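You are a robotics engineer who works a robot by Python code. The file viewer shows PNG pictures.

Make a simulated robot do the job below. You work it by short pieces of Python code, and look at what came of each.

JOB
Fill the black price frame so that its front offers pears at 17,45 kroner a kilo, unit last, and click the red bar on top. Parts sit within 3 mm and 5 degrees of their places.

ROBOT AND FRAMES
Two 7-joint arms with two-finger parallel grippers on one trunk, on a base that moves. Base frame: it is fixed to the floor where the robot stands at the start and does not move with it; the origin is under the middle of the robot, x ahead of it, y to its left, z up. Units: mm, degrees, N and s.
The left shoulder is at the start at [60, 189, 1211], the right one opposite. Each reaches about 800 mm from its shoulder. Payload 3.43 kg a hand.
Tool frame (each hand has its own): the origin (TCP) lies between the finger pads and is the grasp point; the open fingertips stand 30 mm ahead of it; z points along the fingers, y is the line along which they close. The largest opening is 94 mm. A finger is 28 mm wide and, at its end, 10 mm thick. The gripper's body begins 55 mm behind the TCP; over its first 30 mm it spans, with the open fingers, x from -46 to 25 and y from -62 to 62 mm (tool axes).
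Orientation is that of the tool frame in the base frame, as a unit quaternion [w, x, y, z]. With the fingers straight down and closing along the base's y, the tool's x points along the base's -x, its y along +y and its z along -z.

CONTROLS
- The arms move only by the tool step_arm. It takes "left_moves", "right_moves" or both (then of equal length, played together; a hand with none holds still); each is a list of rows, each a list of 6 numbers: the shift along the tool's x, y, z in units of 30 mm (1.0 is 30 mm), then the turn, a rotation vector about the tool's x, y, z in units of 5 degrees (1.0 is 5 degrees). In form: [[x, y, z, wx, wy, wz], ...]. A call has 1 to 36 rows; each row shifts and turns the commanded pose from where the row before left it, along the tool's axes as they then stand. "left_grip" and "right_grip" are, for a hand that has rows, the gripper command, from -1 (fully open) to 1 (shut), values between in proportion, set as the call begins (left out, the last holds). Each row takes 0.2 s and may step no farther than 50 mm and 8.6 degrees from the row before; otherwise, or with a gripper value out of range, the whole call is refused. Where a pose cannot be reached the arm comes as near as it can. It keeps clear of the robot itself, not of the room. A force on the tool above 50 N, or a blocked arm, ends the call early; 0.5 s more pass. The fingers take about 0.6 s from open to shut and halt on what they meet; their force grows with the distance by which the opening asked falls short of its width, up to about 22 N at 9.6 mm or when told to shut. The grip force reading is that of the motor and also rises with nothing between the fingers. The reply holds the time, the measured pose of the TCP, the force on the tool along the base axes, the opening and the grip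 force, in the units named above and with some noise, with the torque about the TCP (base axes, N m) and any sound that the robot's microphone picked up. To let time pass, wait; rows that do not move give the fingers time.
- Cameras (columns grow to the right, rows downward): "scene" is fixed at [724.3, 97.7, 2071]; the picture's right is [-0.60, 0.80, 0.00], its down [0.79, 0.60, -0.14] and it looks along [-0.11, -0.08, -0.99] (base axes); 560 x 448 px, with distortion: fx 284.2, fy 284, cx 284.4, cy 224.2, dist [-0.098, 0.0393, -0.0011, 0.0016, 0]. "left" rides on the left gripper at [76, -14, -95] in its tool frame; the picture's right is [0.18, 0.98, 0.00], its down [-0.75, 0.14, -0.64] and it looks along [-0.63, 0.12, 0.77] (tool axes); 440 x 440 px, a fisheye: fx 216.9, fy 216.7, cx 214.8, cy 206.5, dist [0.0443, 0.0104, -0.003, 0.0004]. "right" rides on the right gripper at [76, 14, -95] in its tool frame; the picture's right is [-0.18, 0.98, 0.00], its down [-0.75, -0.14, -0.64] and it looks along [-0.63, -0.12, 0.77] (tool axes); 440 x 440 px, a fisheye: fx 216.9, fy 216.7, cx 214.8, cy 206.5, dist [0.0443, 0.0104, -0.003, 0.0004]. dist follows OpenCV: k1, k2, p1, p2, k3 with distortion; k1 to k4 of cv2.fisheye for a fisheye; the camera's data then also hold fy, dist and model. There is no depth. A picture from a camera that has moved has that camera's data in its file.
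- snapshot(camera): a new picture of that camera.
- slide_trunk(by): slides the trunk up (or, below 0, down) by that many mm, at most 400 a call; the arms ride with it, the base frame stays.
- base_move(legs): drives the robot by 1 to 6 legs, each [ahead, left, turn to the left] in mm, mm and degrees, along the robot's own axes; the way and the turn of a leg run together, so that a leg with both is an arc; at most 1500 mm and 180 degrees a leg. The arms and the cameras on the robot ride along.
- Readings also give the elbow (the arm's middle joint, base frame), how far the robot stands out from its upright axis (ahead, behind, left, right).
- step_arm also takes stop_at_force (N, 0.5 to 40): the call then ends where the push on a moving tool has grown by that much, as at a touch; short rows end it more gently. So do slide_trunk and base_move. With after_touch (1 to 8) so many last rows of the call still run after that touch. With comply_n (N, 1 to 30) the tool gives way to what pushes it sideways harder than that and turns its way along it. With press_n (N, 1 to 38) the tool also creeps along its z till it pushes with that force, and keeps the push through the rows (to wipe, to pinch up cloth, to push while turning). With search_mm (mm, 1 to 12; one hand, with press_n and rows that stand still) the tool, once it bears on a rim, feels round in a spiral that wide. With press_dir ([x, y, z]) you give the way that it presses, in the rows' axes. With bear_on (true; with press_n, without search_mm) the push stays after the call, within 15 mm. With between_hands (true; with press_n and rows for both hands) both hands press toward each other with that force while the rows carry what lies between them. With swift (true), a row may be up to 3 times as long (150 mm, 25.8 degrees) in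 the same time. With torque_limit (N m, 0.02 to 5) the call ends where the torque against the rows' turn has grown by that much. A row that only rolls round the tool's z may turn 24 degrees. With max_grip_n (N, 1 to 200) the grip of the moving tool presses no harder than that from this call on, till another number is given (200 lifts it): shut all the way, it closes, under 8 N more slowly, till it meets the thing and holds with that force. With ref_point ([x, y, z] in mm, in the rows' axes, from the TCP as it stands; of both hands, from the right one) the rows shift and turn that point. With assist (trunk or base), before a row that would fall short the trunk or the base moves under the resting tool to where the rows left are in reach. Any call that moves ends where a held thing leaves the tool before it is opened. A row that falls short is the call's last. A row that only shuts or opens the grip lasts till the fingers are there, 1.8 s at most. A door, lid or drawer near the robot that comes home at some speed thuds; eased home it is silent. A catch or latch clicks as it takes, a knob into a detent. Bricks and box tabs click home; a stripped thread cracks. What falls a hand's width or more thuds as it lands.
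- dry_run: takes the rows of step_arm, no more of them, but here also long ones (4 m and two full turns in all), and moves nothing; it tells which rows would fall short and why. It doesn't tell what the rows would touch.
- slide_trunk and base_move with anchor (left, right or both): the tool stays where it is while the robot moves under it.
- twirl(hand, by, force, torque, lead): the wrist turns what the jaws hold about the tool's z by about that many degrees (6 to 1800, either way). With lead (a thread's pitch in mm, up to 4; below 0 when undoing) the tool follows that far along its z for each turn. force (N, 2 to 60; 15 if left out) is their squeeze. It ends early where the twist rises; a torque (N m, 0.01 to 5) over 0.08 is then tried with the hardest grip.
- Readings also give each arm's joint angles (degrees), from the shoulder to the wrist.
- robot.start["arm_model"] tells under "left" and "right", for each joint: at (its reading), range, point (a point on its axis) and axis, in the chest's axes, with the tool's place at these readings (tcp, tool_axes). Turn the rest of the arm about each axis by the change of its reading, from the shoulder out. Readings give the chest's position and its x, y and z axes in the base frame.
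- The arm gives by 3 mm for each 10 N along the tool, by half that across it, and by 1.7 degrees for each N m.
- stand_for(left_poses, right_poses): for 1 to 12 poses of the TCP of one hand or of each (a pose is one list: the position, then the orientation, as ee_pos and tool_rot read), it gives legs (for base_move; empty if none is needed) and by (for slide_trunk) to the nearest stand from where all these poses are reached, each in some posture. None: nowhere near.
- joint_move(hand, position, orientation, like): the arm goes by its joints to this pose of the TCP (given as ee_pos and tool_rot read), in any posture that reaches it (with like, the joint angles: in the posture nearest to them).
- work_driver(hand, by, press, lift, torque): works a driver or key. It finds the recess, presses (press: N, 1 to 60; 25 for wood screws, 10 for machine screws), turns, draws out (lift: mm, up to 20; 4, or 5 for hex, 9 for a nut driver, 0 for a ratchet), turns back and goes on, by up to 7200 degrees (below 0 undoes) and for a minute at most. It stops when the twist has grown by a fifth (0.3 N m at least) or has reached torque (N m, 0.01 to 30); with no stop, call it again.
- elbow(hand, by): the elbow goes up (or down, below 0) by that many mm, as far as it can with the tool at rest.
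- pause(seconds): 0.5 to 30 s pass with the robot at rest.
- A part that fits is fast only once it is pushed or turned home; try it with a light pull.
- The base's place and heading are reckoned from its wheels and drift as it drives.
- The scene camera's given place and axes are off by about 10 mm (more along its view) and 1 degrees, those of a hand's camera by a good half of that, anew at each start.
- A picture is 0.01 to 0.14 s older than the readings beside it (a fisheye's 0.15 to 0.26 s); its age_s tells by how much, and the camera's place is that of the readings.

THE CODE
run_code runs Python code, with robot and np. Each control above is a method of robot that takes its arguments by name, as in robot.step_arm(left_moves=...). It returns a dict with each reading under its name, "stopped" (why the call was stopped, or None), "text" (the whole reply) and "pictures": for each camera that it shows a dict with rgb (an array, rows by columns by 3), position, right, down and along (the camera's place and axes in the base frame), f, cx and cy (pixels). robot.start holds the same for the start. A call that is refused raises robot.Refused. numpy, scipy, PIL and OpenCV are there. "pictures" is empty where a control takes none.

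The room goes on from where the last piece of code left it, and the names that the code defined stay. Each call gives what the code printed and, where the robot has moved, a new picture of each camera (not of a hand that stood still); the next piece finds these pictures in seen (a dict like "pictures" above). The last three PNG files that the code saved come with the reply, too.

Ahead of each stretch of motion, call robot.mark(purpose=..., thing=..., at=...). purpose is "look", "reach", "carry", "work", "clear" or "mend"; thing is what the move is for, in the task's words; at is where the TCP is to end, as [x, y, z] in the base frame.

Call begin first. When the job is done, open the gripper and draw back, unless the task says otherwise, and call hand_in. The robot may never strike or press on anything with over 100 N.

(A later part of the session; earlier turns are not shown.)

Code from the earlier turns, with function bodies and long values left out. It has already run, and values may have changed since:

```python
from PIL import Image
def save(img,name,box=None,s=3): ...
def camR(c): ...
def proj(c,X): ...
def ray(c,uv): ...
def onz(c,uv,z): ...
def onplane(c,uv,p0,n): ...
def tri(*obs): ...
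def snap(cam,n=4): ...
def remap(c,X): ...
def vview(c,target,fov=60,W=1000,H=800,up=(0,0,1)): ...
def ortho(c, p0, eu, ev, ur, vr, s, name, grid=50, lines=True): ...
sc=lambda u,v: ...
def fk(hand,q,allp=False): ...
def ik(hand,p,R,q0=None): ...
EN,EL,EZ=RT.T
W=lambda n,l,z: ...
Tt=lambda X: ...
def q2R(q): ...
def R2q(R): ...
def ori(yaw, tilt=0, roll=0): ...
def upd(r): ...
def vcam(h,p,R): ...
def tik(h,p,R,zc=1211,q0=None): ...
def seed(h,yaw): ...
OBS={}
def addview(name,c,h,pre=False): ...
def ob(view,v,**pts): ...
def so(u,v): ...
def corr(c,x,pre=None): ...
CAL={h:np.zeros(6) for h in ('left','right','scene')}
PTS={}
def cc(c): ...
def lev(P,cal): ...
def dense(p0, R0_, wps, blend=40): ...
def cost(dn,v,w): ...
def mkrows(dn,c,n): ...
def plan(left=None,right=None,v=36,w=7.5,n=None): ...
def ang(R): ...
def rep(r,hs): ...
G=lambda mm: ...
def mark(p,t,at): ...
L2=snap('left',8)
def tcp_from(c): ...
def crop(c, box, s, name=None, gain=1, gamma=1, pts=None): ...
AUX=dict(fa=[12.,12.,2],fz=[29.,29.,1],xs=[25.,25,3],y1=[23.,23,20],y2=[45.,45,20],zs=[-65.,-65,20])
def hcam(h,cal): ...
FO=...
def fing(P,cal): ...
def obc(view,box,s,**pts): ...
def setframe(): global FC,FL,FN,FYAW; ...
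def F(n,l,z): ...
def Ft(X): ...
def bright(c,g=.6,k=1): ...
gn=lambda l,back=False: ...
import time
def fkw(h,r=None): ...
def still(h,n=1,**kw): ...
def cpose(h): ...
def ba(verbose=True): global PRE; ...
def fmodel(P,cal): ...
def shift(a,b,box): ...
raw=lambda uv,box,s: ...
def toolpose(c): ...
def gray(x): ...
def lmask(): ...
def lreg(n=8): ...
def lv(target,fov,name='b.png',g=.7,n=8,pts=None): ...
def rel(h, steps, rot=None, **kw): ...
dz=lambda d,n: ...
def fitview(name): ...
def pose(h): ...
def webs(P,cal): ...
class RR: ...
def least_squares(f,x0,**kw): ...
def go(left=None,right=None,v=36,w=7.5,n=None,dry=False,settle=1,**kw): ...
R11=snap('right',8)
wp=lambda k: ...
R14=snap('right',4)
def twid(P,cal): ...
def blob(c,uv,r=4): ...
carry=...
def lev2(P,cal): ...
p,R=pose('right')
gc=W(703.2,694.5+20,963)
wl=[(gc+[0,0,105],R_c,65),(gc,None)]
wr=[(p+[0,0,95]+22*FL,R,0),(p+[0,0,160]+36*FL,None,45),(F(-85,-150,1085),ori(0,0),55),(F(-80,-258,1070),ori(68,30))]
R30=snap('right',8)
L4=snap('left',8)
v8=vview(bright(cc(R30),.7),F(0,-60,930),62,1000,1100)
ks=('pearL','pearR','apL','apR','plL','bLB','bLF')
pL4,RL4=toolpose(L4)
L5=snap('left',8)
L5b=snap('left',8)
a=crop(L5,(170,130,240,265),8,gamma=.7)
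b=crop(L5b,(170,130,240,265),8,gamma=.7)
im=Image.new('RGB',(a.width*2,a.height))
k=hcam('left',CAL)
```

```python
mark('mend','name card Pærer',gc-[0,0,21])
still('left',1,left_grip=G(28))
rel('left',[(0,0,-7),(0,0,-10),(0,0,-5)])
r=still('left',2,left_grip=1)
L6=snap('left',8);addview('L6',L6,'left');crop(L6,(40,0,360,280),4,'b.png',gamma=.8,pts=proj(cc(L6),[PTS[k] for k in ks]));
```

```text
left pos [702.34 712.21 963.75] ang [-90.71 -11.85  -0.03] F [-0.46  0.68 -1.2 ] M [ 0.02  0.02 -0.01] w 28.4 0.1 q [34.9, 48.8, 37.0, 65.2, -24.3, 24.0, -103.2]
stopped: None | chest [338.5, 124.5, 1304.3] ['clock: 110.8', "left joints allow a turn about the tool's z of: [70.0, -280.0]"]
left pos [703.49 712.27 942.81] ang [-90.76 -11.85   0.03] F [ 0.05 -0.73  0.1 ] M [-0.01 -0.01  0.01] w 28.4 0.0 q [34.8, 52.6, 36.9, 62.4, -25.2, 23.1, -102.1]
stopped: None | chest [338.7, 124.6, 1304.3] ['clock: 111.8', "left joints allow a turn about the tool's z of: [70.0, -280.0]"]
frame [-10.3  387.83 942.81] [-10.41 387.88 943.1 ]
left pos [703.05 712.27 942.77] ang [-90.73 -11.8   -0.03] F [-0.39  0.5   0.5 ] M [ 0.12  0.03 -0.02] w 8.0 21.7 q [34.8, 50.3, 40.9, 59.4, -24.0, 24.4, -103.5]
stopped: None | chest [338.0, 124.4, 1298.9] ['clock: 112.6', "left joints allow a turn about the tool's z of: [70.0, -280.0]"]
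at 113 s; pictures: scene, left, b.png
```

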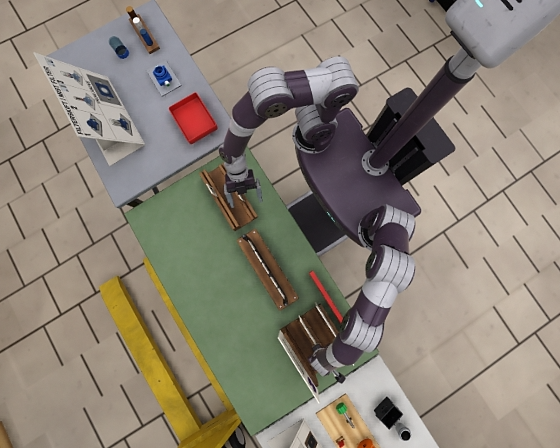

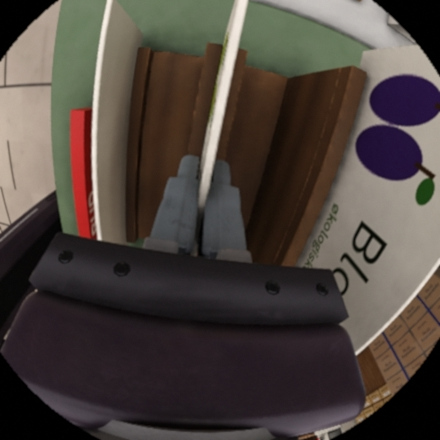

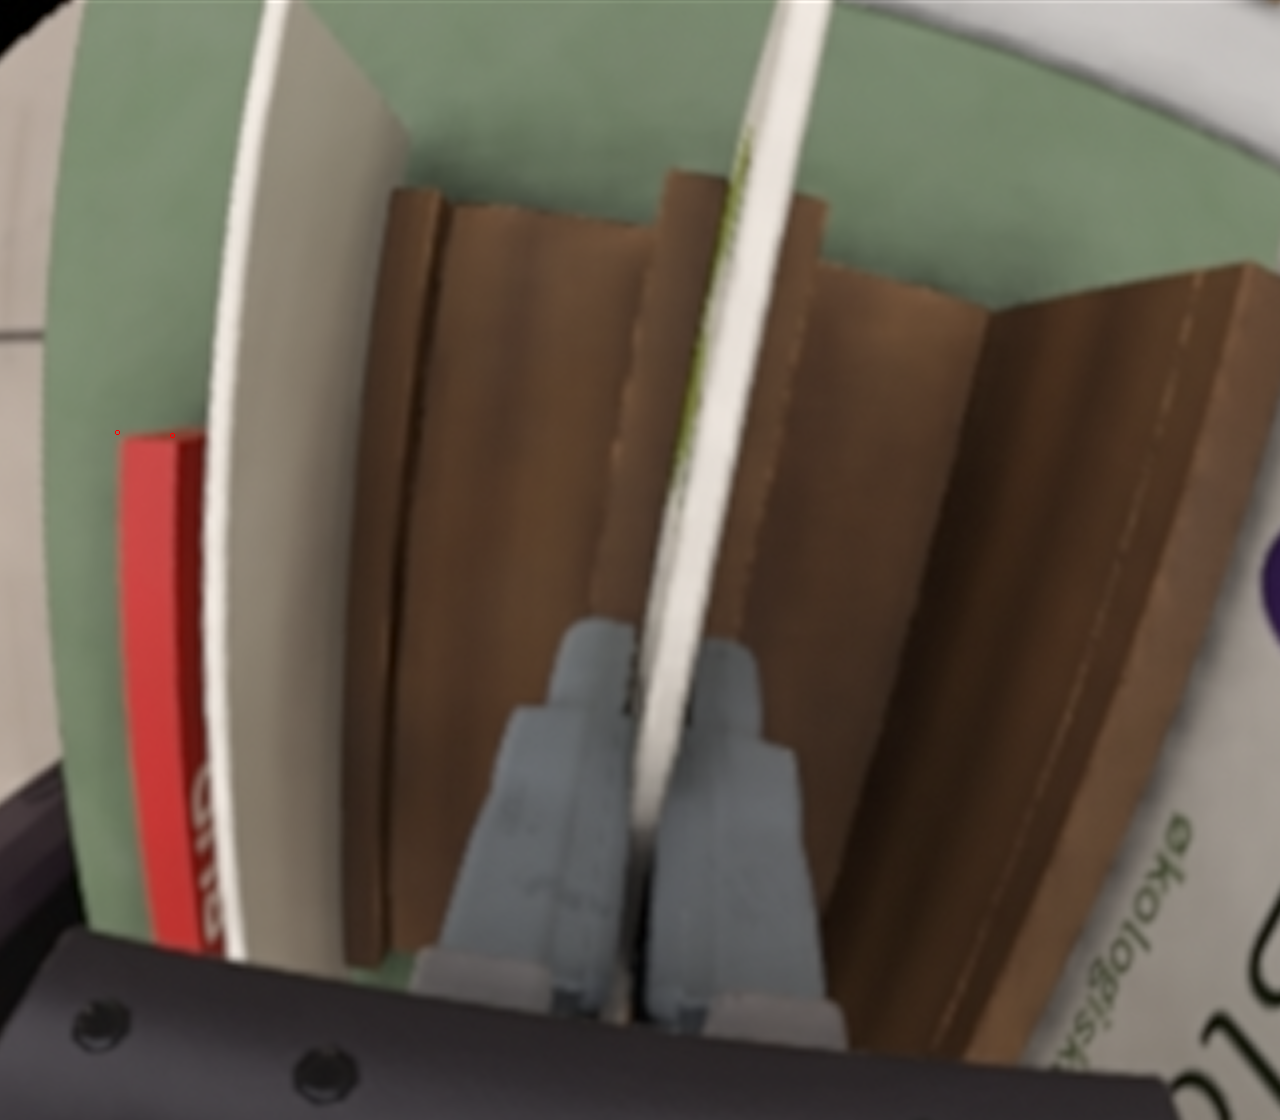

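```python
mark('carry','name card Pærer',F(0,18.8,1004))
p,R=pose('left');pc0=p.copy()
wl=[(p+[0,0,212],None,65),(F(0,18.3,1154),ori(-90+FYAW,-11.85),28),(F(0,18.3,1126),None)]
s,X,sl=dense(p,R,wl);X=Ft(X);m=(X[:,1]-18.8-138<165)&(X[:,1]>24);print('bottom over stud',X[m,2].min()-82.3)
carry('left',wl,20)
L7=snap('left',8);addview('L7',L7,'left');R31=snap('right',8);addview('R31',R31,'right')
crop(L7,(150,0,290,180),7,'a.png',gamma=.65,pts=proj(cc(L7),[wp(k) for k in ('sBL','sFL','studL','w1','w2')]))
crop(R31,(150,55,300,260),6,'b.png',gamma=.65,pts=proj(cc(R31),[wp(k) for k in ('sBR','sFR','sFL','studL','studR')]));
```

```text
bottom over stud 1063.6465718898792
left pos [ 710.08  342.35 1115.03] ang [-90.7  -11.92  -0.03] F [-0.2   0.25 -0.3 ] M [ 0.01 -0.04  0.04] w 7.8 21.7 q [-17.3, 16.7, 40.4, 85.2, -16.9, 42.5, -60.0]
stopped: None | chest [337.7, 123.1, 1301.5] ['clock: 118.3', "left joints allow a turn about the tool's z of: [110.0, -230.0]"]
frame [   1.68   17.21 1114.36] [   1.17   18.85 1115.7 ]
at 118 s; pictures: scene, left, a.png, b.png
```

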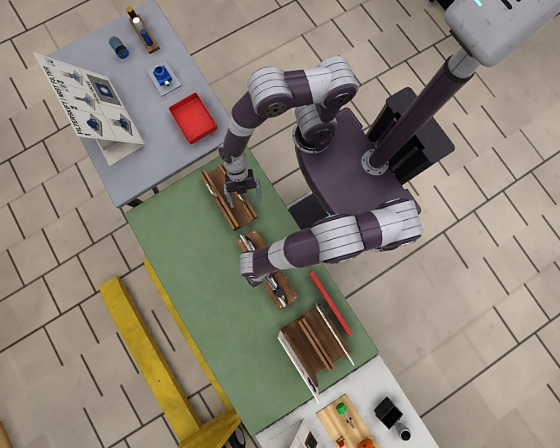

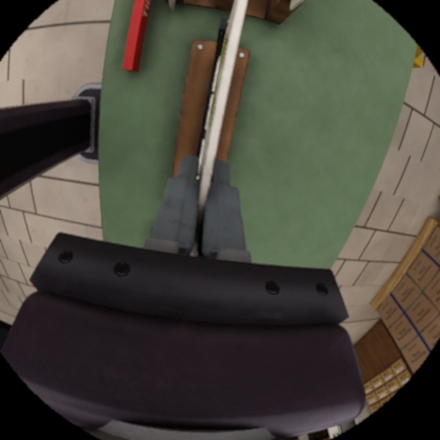

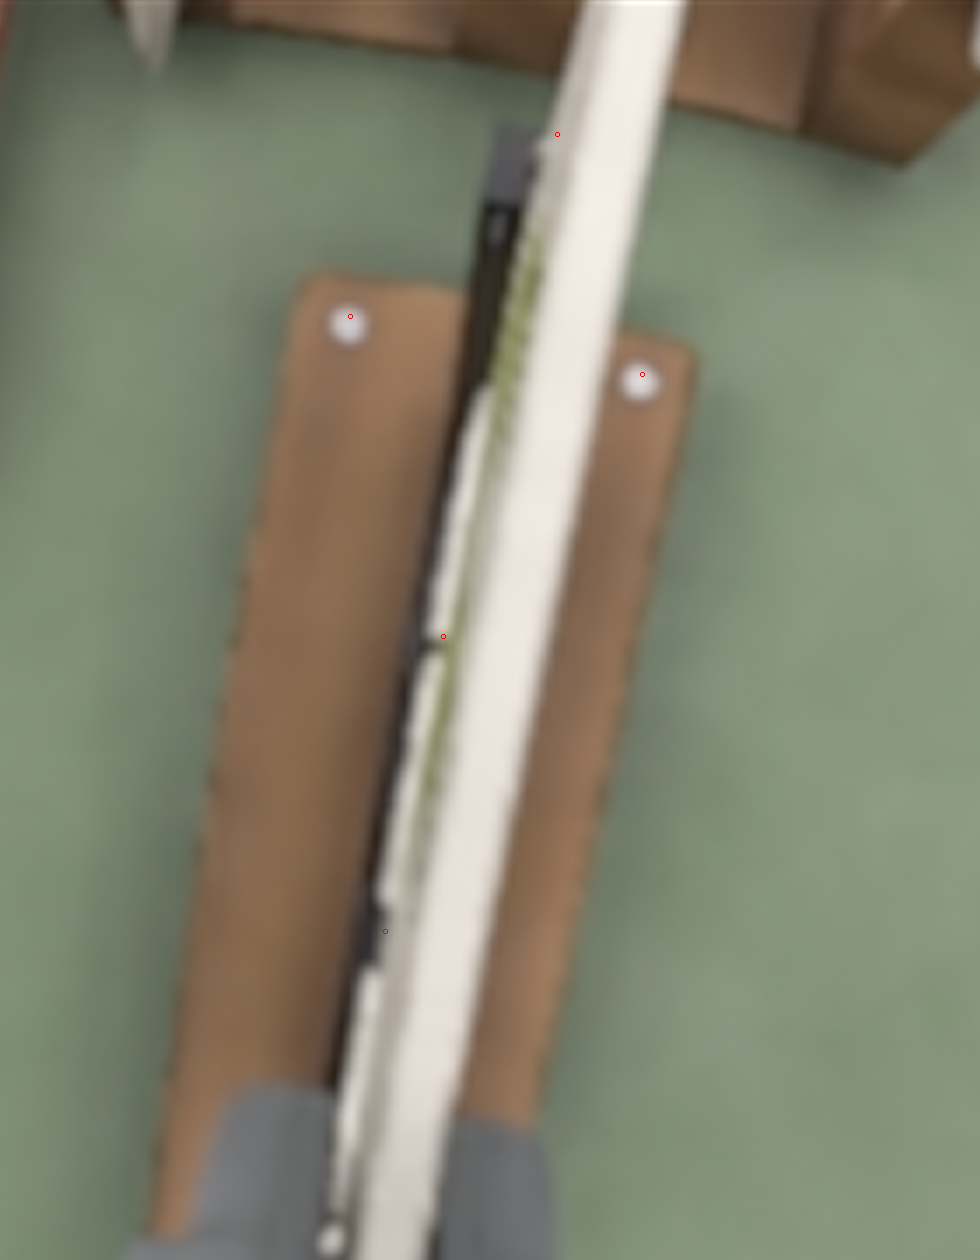

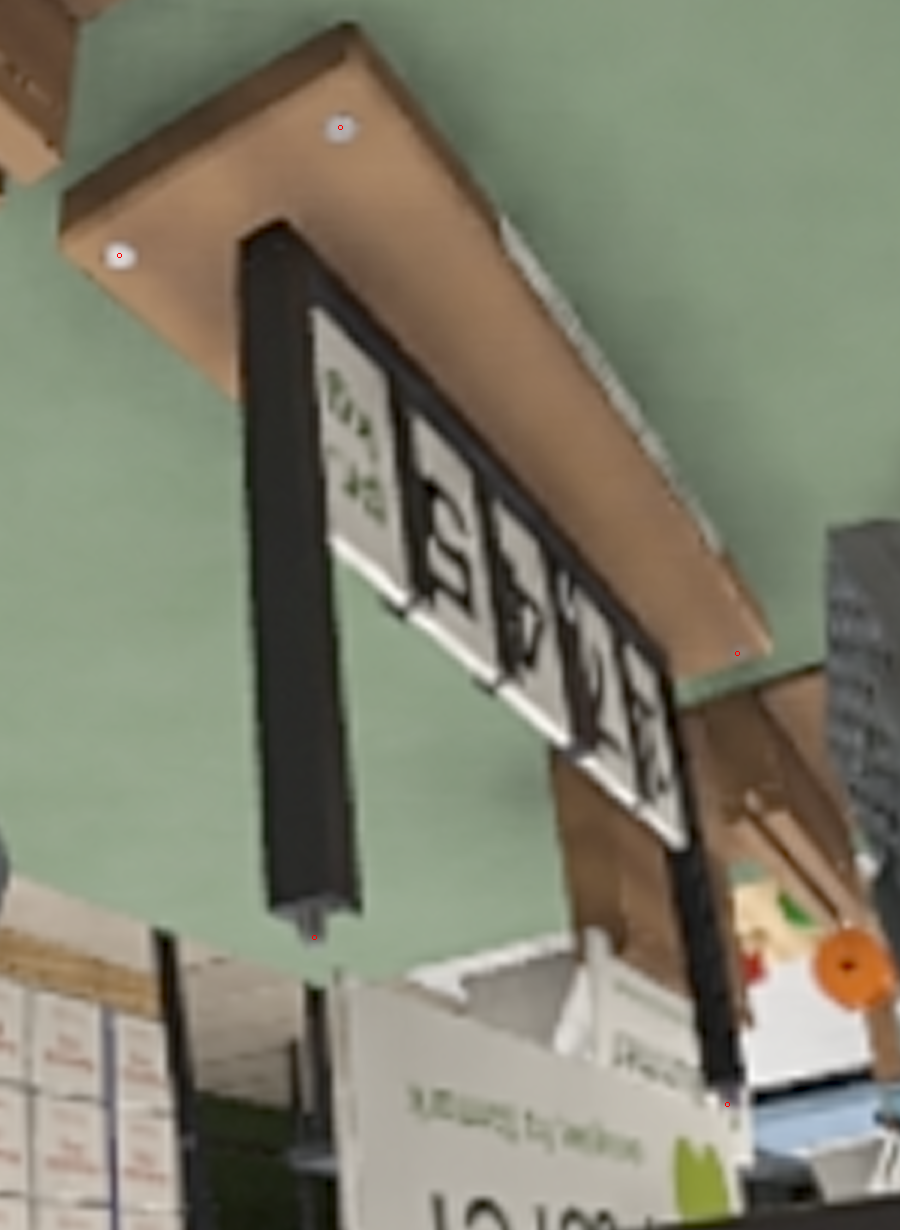

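```python
obc('L7',(150,0),7,sFL=(348,325),sBL=(639,381),studL=(548,147),w1=(438,645))
obc('R31',(150,55),6,sFR=(340,128),sBR=(120,256),sFL=(737,653),studR=(313,938))
pL7,RL7=fitview('L7');fitview('R31');zb=pL7[2]-82.3;c=cc(L7)
print('bottom front edge',[Ft(onz(c,raw(u,(150,0),7),zb)) for u in ((531,190),(490,385),(444,645),(386,930))])
print('top centre',[Ft(onz(c,raw(u,(150,0),7),zb+100)) for u in ((650,0),(580,335),(512,650),(425,1100))])
print('post corners',[Ft(onz(c,raw(u,(150,0),7),1021.5)) for u in ((497,122),(483,203),(519,207))])
c2=cc(R31)
print('right corner',Ft(onplane(c2,raw((342,977),(150,55),6),F(0,Ft(pL7)[1]-18.8-137.7,0),FL)),Ft(onplane(c2,raw((346,1200),(150,55),6),F(0,Ft(pL7)[1]-18.8-137.7,0),FL)))
print('bottom edge',[Ft(onplane(c2,raw(u,(150,55),6),F(Ft(pL7)[0]-1.8,0,0),FN)) for u in ((410,997),(550,1048),(690,1097))])
ortho(bright(c,.7),F(0,0,1021.5),-FL,FN,(-165,-95),(-16,16),16,'a.png',2,False)
card=lambda n,l,z:[F(n+a,l+b,z+d) for a in (-1.8,1.8) for b in (-137.7,137.7) for d in (0,25,50)]
post=[F(a,b,1021.5) for a in (-7.5,7.5) for b in (-151.5,-134)]
crop(R31,(185,190,235,255),18,'b.png',gamma=.8,pts=proj(c2,card(Ft(pL7)[0],Ft(pL7)[1]-18.8,zb)+post+[PTS['studR']]));
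```

```text
L7 pv [ 1.06 -0.71 -0.88  0.11 -0.03  0.02] res [-0.14 -0.16 -0.07  0.13  0.13 -0.04  0.05 -0.02] tool [   2.42   18.63 1114.73] [-90.69 -11.96  -0.14]
R31 pv [ 0.21 -0.2  -0.02 -0.02 -0.01 -0.02] res [ 0.04  0.01 -0.14  0.    0.01  0.08  0.09 -0.07] tool [ -79.64 -258.82 1069.26] [67.9  30.24  0.14]
bottom front edge [array([  -0.99,  138.36, 1032.43]), array([  -0.96,  113.21, 1032.43]), array([  -0.19,   80.78, 1032.43]), array([  -0.62,   44.58, 1032.43])]
top centre [array([   2.38,  117.57, 1132.43]), array([   2.55,   95.93, 1132.43]), array([   2.44,   76.72, 1132.43]), array([   2.61,   48.67, 1132.43])]
post corners [array([  -6.78,  150.36, 1021.5 ]), array([  -6.35,  139.12, 1021.5 ]), array([  -1.9 ,  139.53, 1021.5 ])]
right corner [  -1.15 -137.87 1035.8 ] [   2.15 -137.87 1080.58]
bottom edge [array([   0.62, -106.64, 1033.45]), array([   0.62,  -29.01, 1032.83]), array([   0.62,   97.74, 1031.27])]
at 118 s; pictures: a.png, b.png
```

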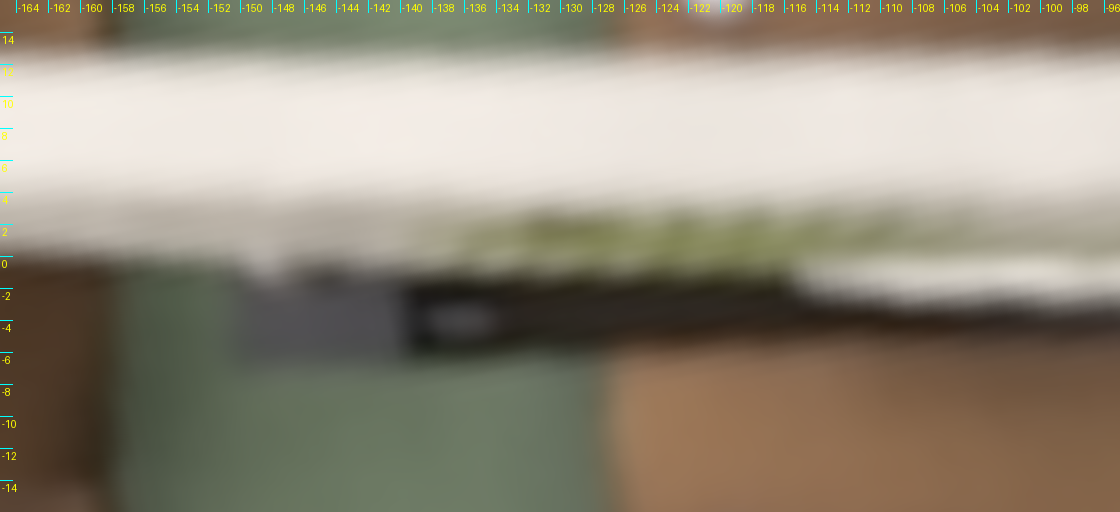

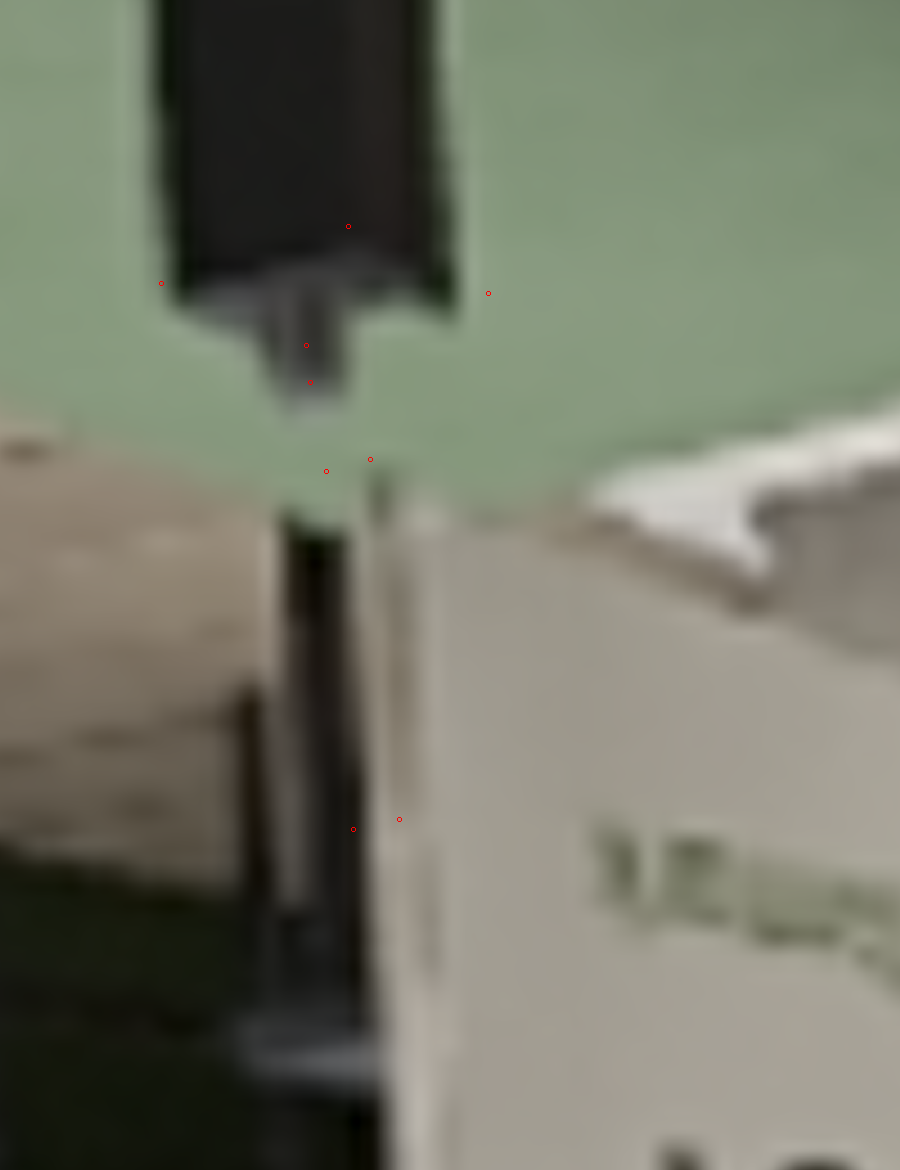

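```python
r=rel('left',[(-.9,0,-2.5),(-.5,0,-2.5),(0,0,-2)]+dz(1.1,7)+dz(2,3),stop_at_force=2.5)
L8=snap('left',8);addview('L8',L8,'left');R32=snap('right',8);addview('R32',R32,'right')
crop(L8,(150,0,290,180),7,'a.png',gamma=.65)
crop(R32,(180,180,290,255),10,'b.png',gamma=.7);
```

```text
left pos [ 708.18  342.68 1100.57] ang [-90.69 -11.81   0.03] F [ 0.59 -0.74 -1.  ] M [-0.   -0.05 -0.03] w 8.0 22.1 q [-17.2, 17.9, 41.5, 85.0, -17.6, 40.4, -59.2]
stopped: stopped in row 12 (left hand): the force on the tool changed by as much as was asked; the commanded pose now lies on the row's line, as far along as the tool got | chest [337.7, 123.1, 1301.5] ['clock: 121.1', "left joints allow a turn about the tool's z of: [110.0, -230.0]", "stopped in row 12 (left hand): the force on the tool changed by as much as was asked; the commanded pose now lies on the row's line, as far along as the tool got"]
frame [  -0.48   18.34 1100.57] [  -0.28   18.73 1100.1 ]
at 121 s; pictures: scene, left, a.png, b.png
```

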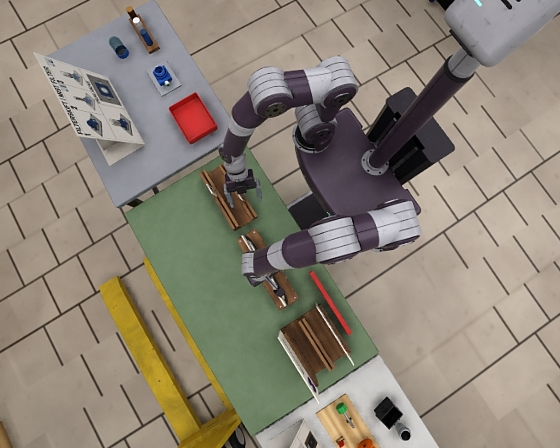

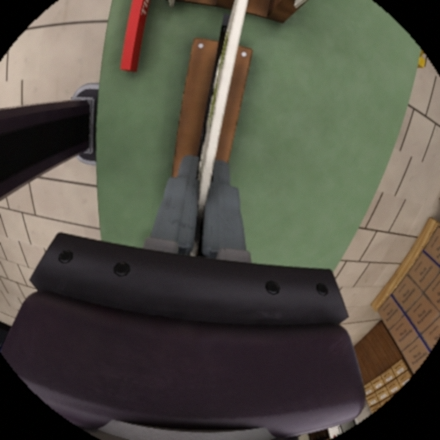

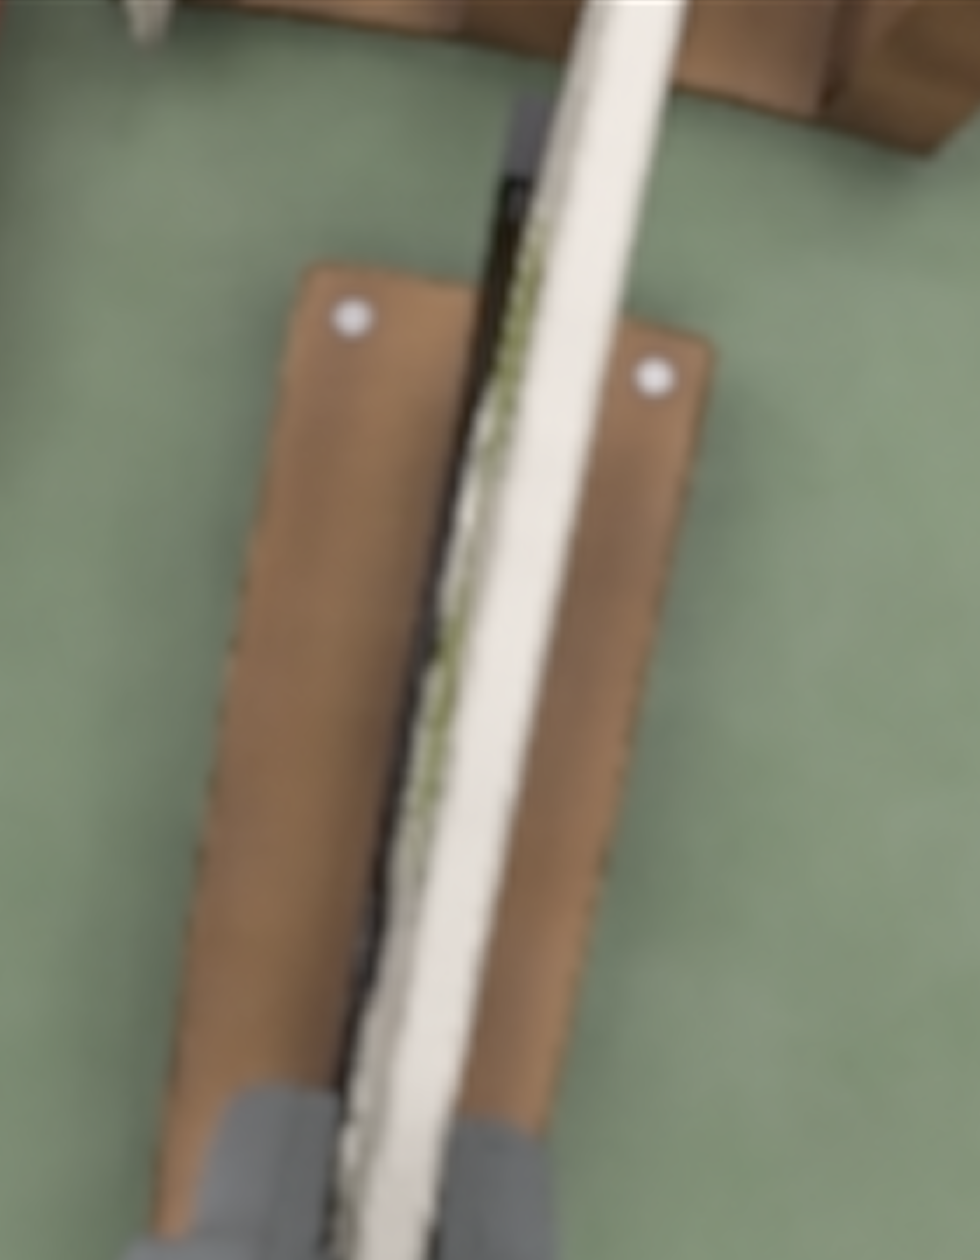

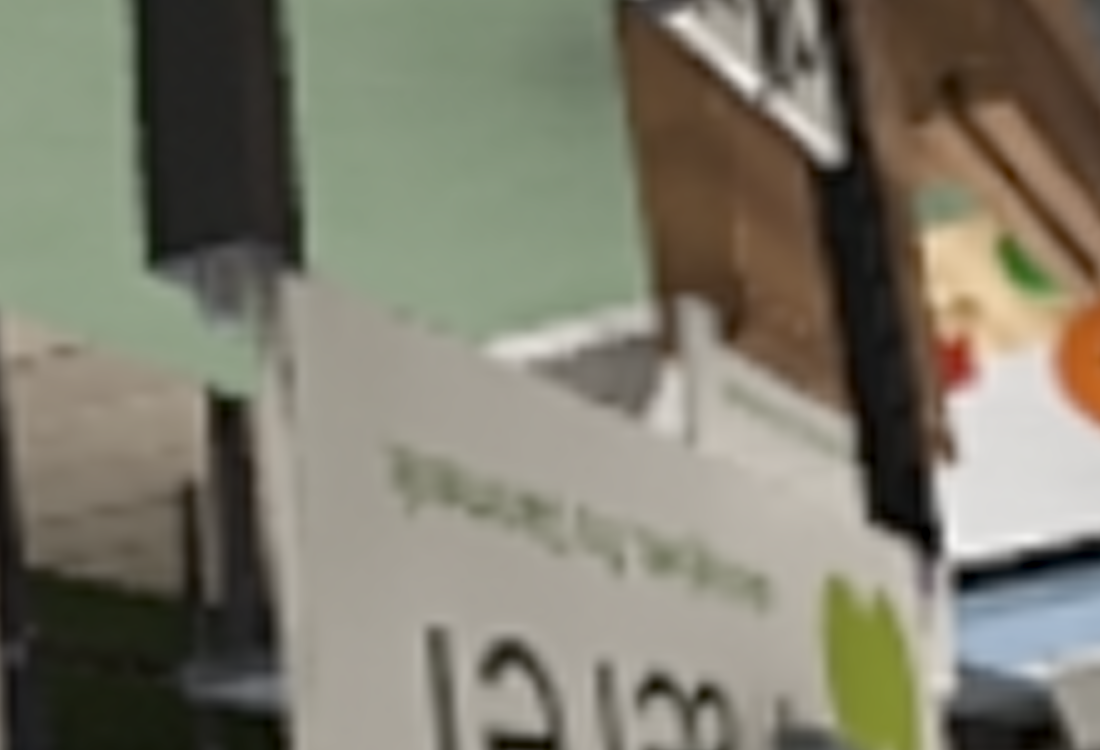

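```python
obc('L8',(150,0),7,sFL=(352,317),sBL=(654,377))
PTS['pc1']=onz(cc(L7),raw((483,203),(150,0),7),1022);PTS['pc2']=onz(cc(L7),raw((497,122),(150,0),7),1022)
obc('L8',(150,0),7,pc1=(501,175),pc2=(517,91))
pL8,RL8=fitview('L8');zb=pL8[2]-82.3;c=cc(L8)
print('bottom front edge',[Ft(onz(c,raw(u,(150,0),7),zb)) for u in ((531,190),(490,385),(444,645),(386,930))])
for k in ('sFR','sBR'): OBS[('R32',k)]=blob(R32,proj(cc(R32),PTS[k]))
obc('R32',(180,180),10,studR=(227,313));fitview('R32');c2=cc(R32)
print('end',[Ft(onplane(c2,raw(u,(180,180),10),F(0,-137.7,0),FL)) for u in ((273,400),(297,730))])
print('bottom edge',[Ft(onplane(c2,raw(u,(180,180),10),F(-2.8,0,0),FN)) for u in ((310,277),(480,349),(650,420),(900,535))])
print('post top',[Ft(onplane(c2,raw(u,(180,180),10),F(0,-150.5,0),FL)) for u in ((148,266),(245,240))])
```

```text
L8 pv [ 1.7  -0.52 -0.27  0.25 -0.07 -0.  ] res [-0.14 -0.25 -0.18 -0.13  0.2   0.22  0.06 -0.07] tool [   0.65   19.29 1100.85] [-90.66 -12.03  -0.11]
bottom front edge [array([  -2.78,  139.17, 1018.55]), array([  -2.73,  113.99, 1018.55]), array([  -1.95,   81.53, 1018.55]), array([  -2.37,   45.32, 1018.55])]
R32 pv [-0.22 -0.08 -0.03  0.01 -0.02  0.05] res [ 0.07  0.05 -0.01 -0.06 -0.07 -0.  ] tool [ -79.33 -259.08 1069.27] [67.86 30.22  0.22]
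end [array([  -0.69, -137.7 , 1038.34]), array([  -0.16, -137.7 , 1078.48])]
bottom edge [array([  -2.8 , -129.78, 1021.01]), array([  -2.8 ,  -82.85, 1020.03]), array([  -2.8 ,  -19.48, 1018.56]), array([  -2.8 ,  129.97, 1017.83])]
post top [array([   7.55, -150.5 , 1022.24]), array([  -6.45, -150.5 , 1022.64])]
at 121 s; pictures: none, as the robot has not moved
```

```python
r=rel('left',[(1.0,0,0)]+dz(1.1,4)+dz(2,4),stop_at_force=3)
L9=snap('left',8);addview('L9',L9,'left');R33=snap('right',8);addview('R33',R33,'right')
crop(L9,(150,0,290,180),7,'a.png',gamma=.65)
crop(R33,(180,170,290,255),10,'b.png',gamma=.7);
```

```text
left pos [ 707.67  343.29 1089.25] ang [-90.72 -11.78   0.05] F [ 0.97 -0.61 -1.5 ] M [-0.04 -0.05  0.02] w 8.0 22.3 q [-17.2, 19.2, 42.2, 84.5, -18.2, 38.9, -58.3]
stopped: None | chest [337.8, 122.9, 1301.5] ['clock: 123.3', "left joints allow a turn about the tool's z of: [110.0, -230.0]"]
frame [  -1.     18.94 1089.25] [  -1.18   19.67 1089.9 ]
at 123 s; pictures: scene, left, a.png, b.png
```

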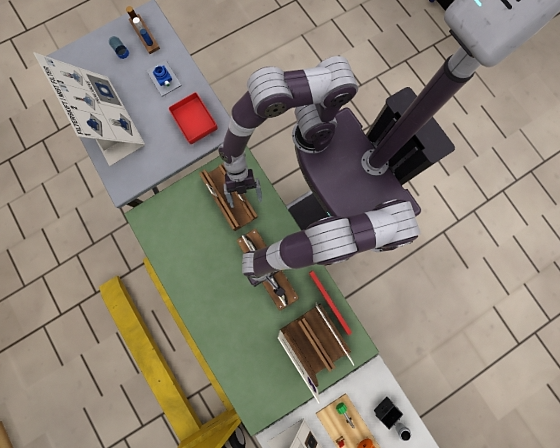

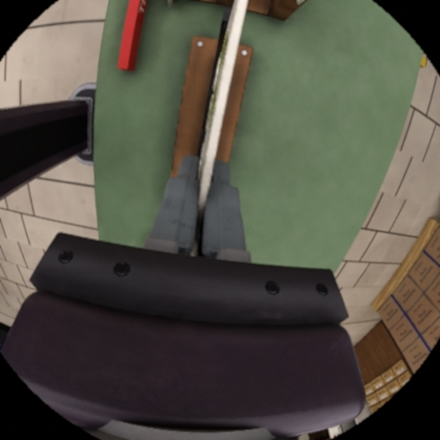

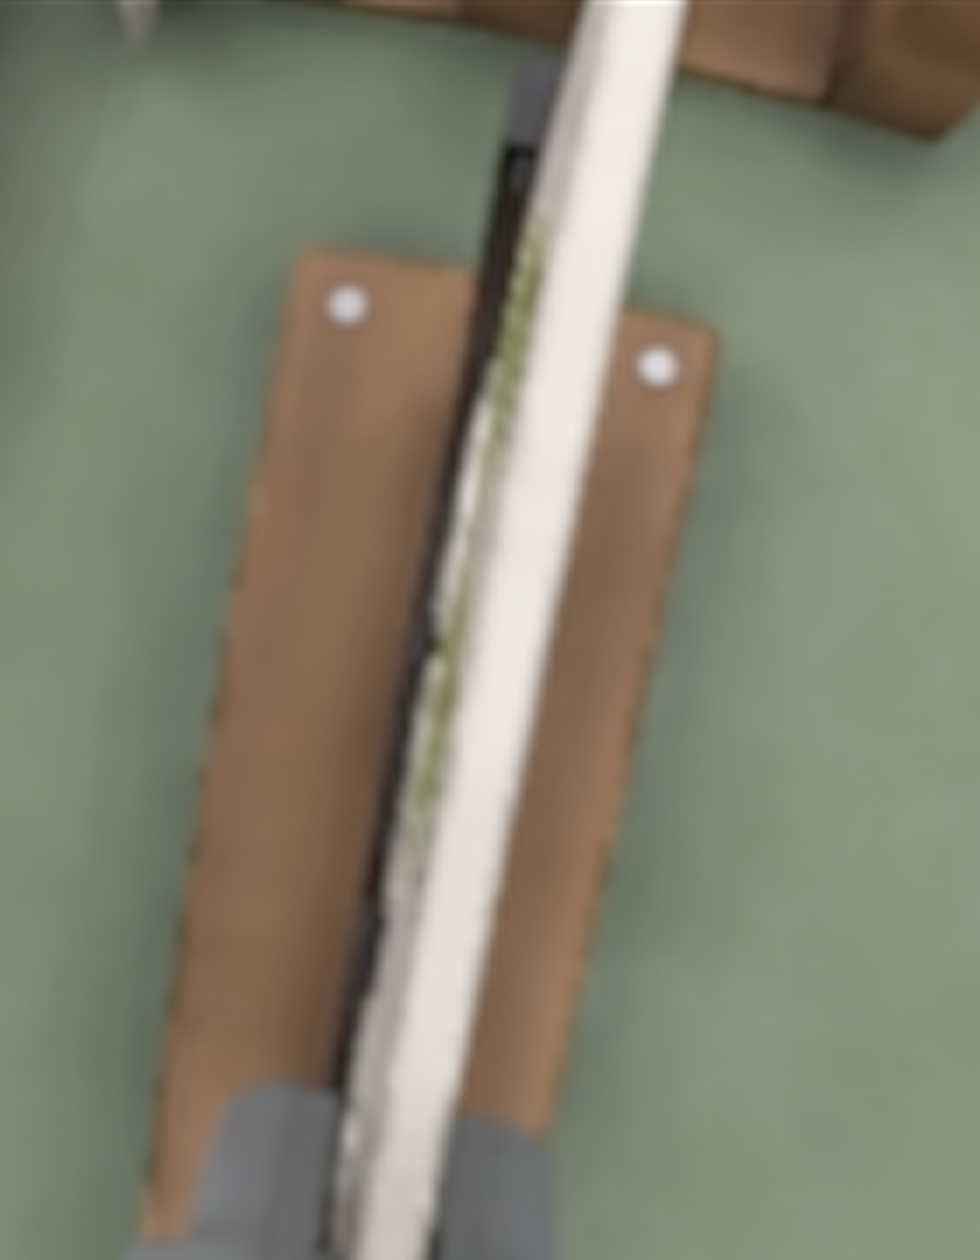

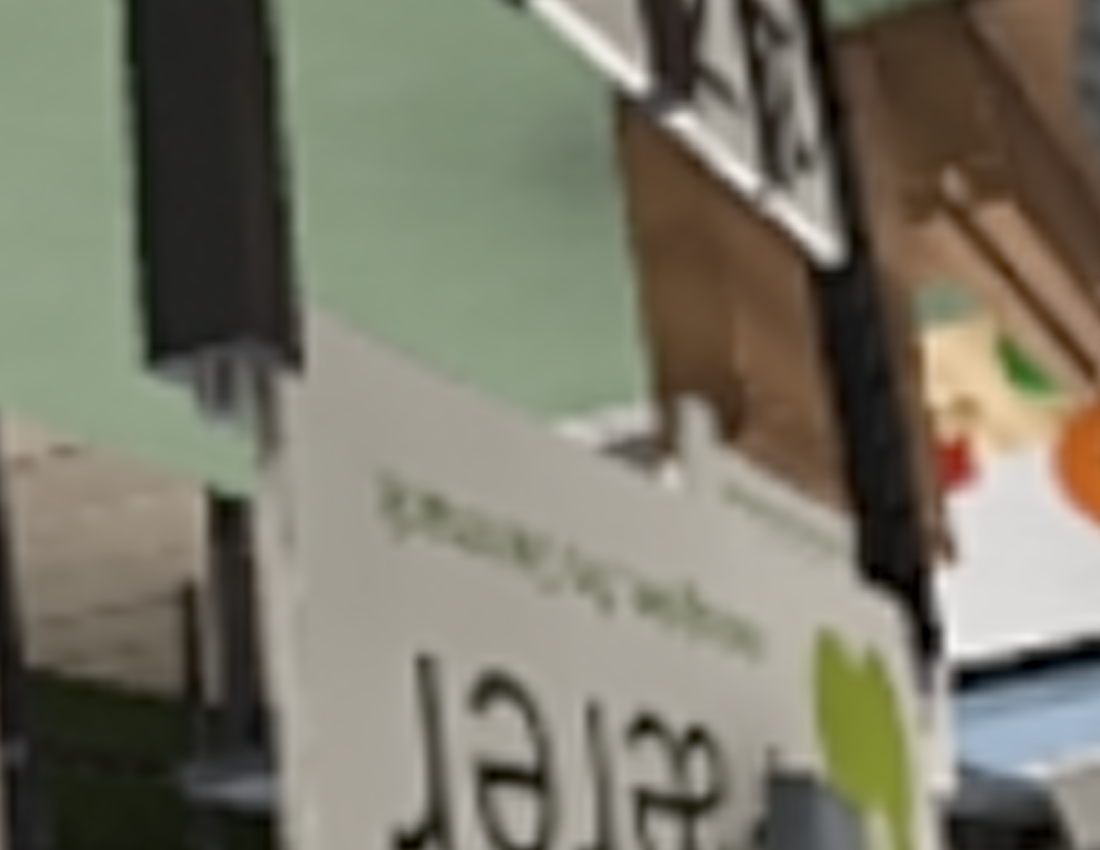

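```python
r=rel('left',[(.2,0,-2),(0,0,-3.5)]+dz(4.5,16)+dz(3,1)+dz(1.5,8),stop_at_force=7)
L10=snap('left',8);addview('L10',L10,'left');R34=snap('right',8);addview('R34',R34,'right')
def rv(c,target,fov,name='b.png',g=.75):
    v=vview(bright(cc(c),g),target,fov,1000,1000);v['src']=cc(c);save(v['rgb'],name,None,1);return v
v9=rv(R34,F(0,-70,940),52)
```

```text
left pos [ 708.61  343.55 1003.49] ang [-90.79 -11.86  -0.05] F [ 1.36 -2.27 -1.5 ] M [-0.11 -0.05  0.02] w 7.9 21.9 q [-17.1, 31.2, 46.4, 77.8, -23.0, 30.1, -52.6]
stopped: stopped in row 25 (left hand): the force on the tool changed by as much as was asked; the commanded pose now lies on the row's line, as far along as the tool got | chest [337.9, 122.6, 1301.4] ['clock: 128.8', "left joints allow a turn about the tool's z of: [120.0, -230.0]", "stopped in row 25 (left hand): the force on the tool changed by as much as was asked; the commanded pose now lies on the row's line, as far along as the tool got"]
frame [  -0.06   19.21 1003.49] [   0.02   19.06 1003.5 ]
at 129 s; pictures: scene, left, b.png
```

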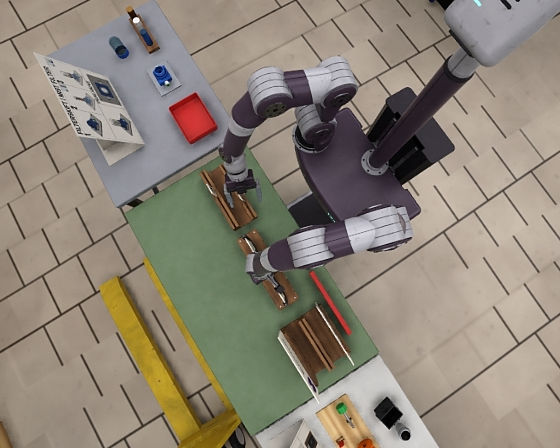

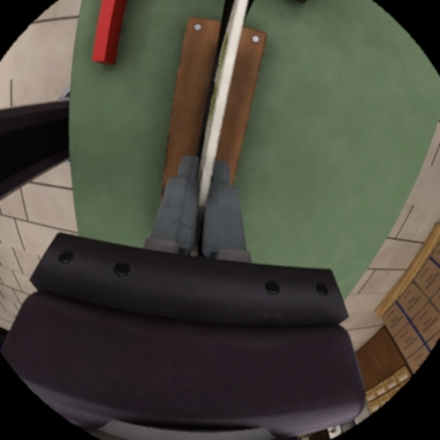

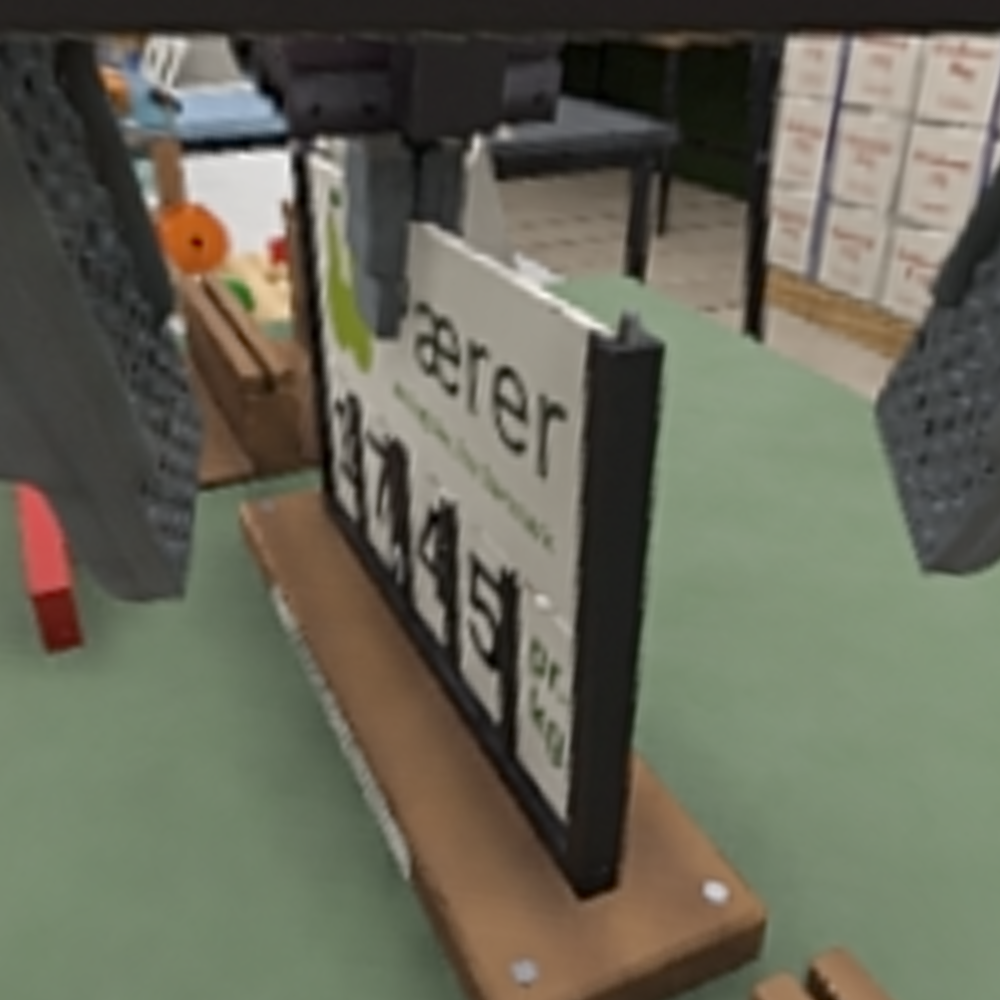

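```python
k=hcam('left',CAL);ex=np.array([1.,0,0])
print('rail',[onplane(k,u,[24,0,0],ex) for u in ((40+73/4,125+431/4),(40+1160/4,125+577/4),(31,274),(348,312))])
print('housing',[onplane(k,u,[26,0,0],ex) for u in ((38,292),(1,352),(350,328),(366,400))])
bc=np.mean([PTS[a] for a in ('bLB','bLF','bRB','bRF')],0);d=Tt(PTS['bLB']+PTS['bLF']-PTS['bRB']-PTS['bRF']);byaw=np.degrees(np.arctan2(-d[0],d[1]));print(Tt(bc),byaw,np.linalg.norm(d)/2,Tt(PTS['apR']))
print('rack front',tri((cc(R14),raw((768,520),(140,50),4.5)),(cc(R11),raw((690,437),(140,30),4.5)),(cc(L2),raw((483,122),(160,0),4))))
print(Tt(tri((cc(R14),raw((768,520),(140,50),4.5)),(cc(R11),raw((690,437),(140,30),4.5)),(cc(L2),raw((483,122),(160,0),4)))[0]))
print('seen from right',[Ft(onplane(v9,u,F(0,-10,0),FL)) for u in ((290,130),(558,115),(262,50),(562,50))])
```

```text
rail [array([ 24.  , -45.58, -58.59]), array([ 24.  ,  45.31, -58.21]), array([ 24.  , -46.22, -74.66]), array([ 24.  ,  46.37, -74.82])]
housing [array([ 26.  , -39.9 , -79.68]), array([ 26.  , -42.38, -96.56]), array([ 26.  ,  43.06, -80.82]), array([  26.  ,   41.78, -101.23])]
[559.05 591.28 836.88] -1.0004018333137124 309.698852626979 [618.65 556.58 909.15]
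rack front (array([757.84, 337.91, 821.76]), [array([0.01, 0.32]), array([-0.48,  0.15]), array([-0.73, -0.39])])
[596.56 576.73 821.76]
seen from right [array([ -46.74,  -10.  , 1057.05]), array([  50.87,  -10.  , 1055.71]), array([ -53.14,  -10.  , 1081.  ]), array([  51.79,  -10.  , 1077.08])]
at 129 s; pictures: none, as the robot has not moved
```

```python
mark('clear','name card Pærer',F(0,19,1085))
still('left',1,left_grip=G(36))
R_b=ori(-90+byaw,0);gb=np.array([bc[0],bc[1],847.5])-.5*EN
mark('reach','red bar',gb)
p,R=pose('left')
wl=[(p+[0,0,60],R,0),(p+[0,0,105],None,40),(W(590,500,1075),None,70),(W(556,591,1000),R_b,50),(gb+[0,0,8],None)]
s,X,sl=dense(p,R,wl)
print(Tt(X[::80]))
carry('left',wl,17)
L11=snap('left',8);addview('L11',L11,'left');R35=snap('right',8);addview('R35',R35,'right')
ks=('bLB','bLF','bRB','bRF','apR','apB','sFL','sBL','plR')
crop(L11,(100,0,440,290),3.5,'a.png',gamma=.8,pts=proj(cc(L11),[PTS[k] for k in ks]));print({k:((proj(cc(L11),PTS[k])-(100,0))*3.5).round() for k in ks})
v9=rv(R35,F(-40,-70,940),62)
```

```text
left pos [ 708.28  345.38 1003.37] ang [-90.75 -11.87  -0.07] F [-0.4  -0.36  0.3 ] M [ 0.01 -0.04 -0.01] w 35.7 0.0 q [-17.0, 31.1, 46.4, 77.8, -23.1, 30.1, -52.7]
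stopped: None | chest [337.8, 123.3, 1301.5] ['clock: 129.4', "left joints allow a turn about the tool's z of: [120.0, -230.0]"]
[[ 708.28  345.38 1003.37]
 [ 708.28  345.38 1060.42]
 [ 701.64  354.06 1104.5 ]
 [ 668.67  397.16 1097.2 ]
 [ 634.51  441.82 1087.56]
 [ 602.89  486.15 1074.42]
 [ 579.59  529.41 1049.86]
 [ 564.03  569.64 1014.7 ]
 [ 557.07  589.74  968.17]
 [ 557.56  591.17  911.83]]
left pos [558.98 591.24 846.48] ang [-90.91  -0.18  -0.13] F [ 0.85 -0.01  0.3 ] M [-0.03  0.02 -0.01] w 35.7 0.1 q [37.9, 41.9, 70.2, 66.9, -13.5, 0.9, -114.7]
stopped: None | chest [337.5, 124.1, 1296.7] ['clock: 133.9', "left joints allow a turn about the tool's z of: [200.0, -360.0]"]
frame [-153.01  264.21  846.47] [-153.22  265.4   846.5 ]
{'bLB': array([ 655., -335.]), 'bLF': array([ 516., -373.]), 'bRB': array([ 310., 1065.]), 'bRF': array([ 256., 1057.]), 'apR': array([ 683., 1175.]), 'apB': array([560., 740.]), 'sFL': array([695., 981.]), 'sBL': array([872., 986.]), 'plR': array([1370., 1442.])}
at 134 s; pictures: scene, left, a.png, b.png
```

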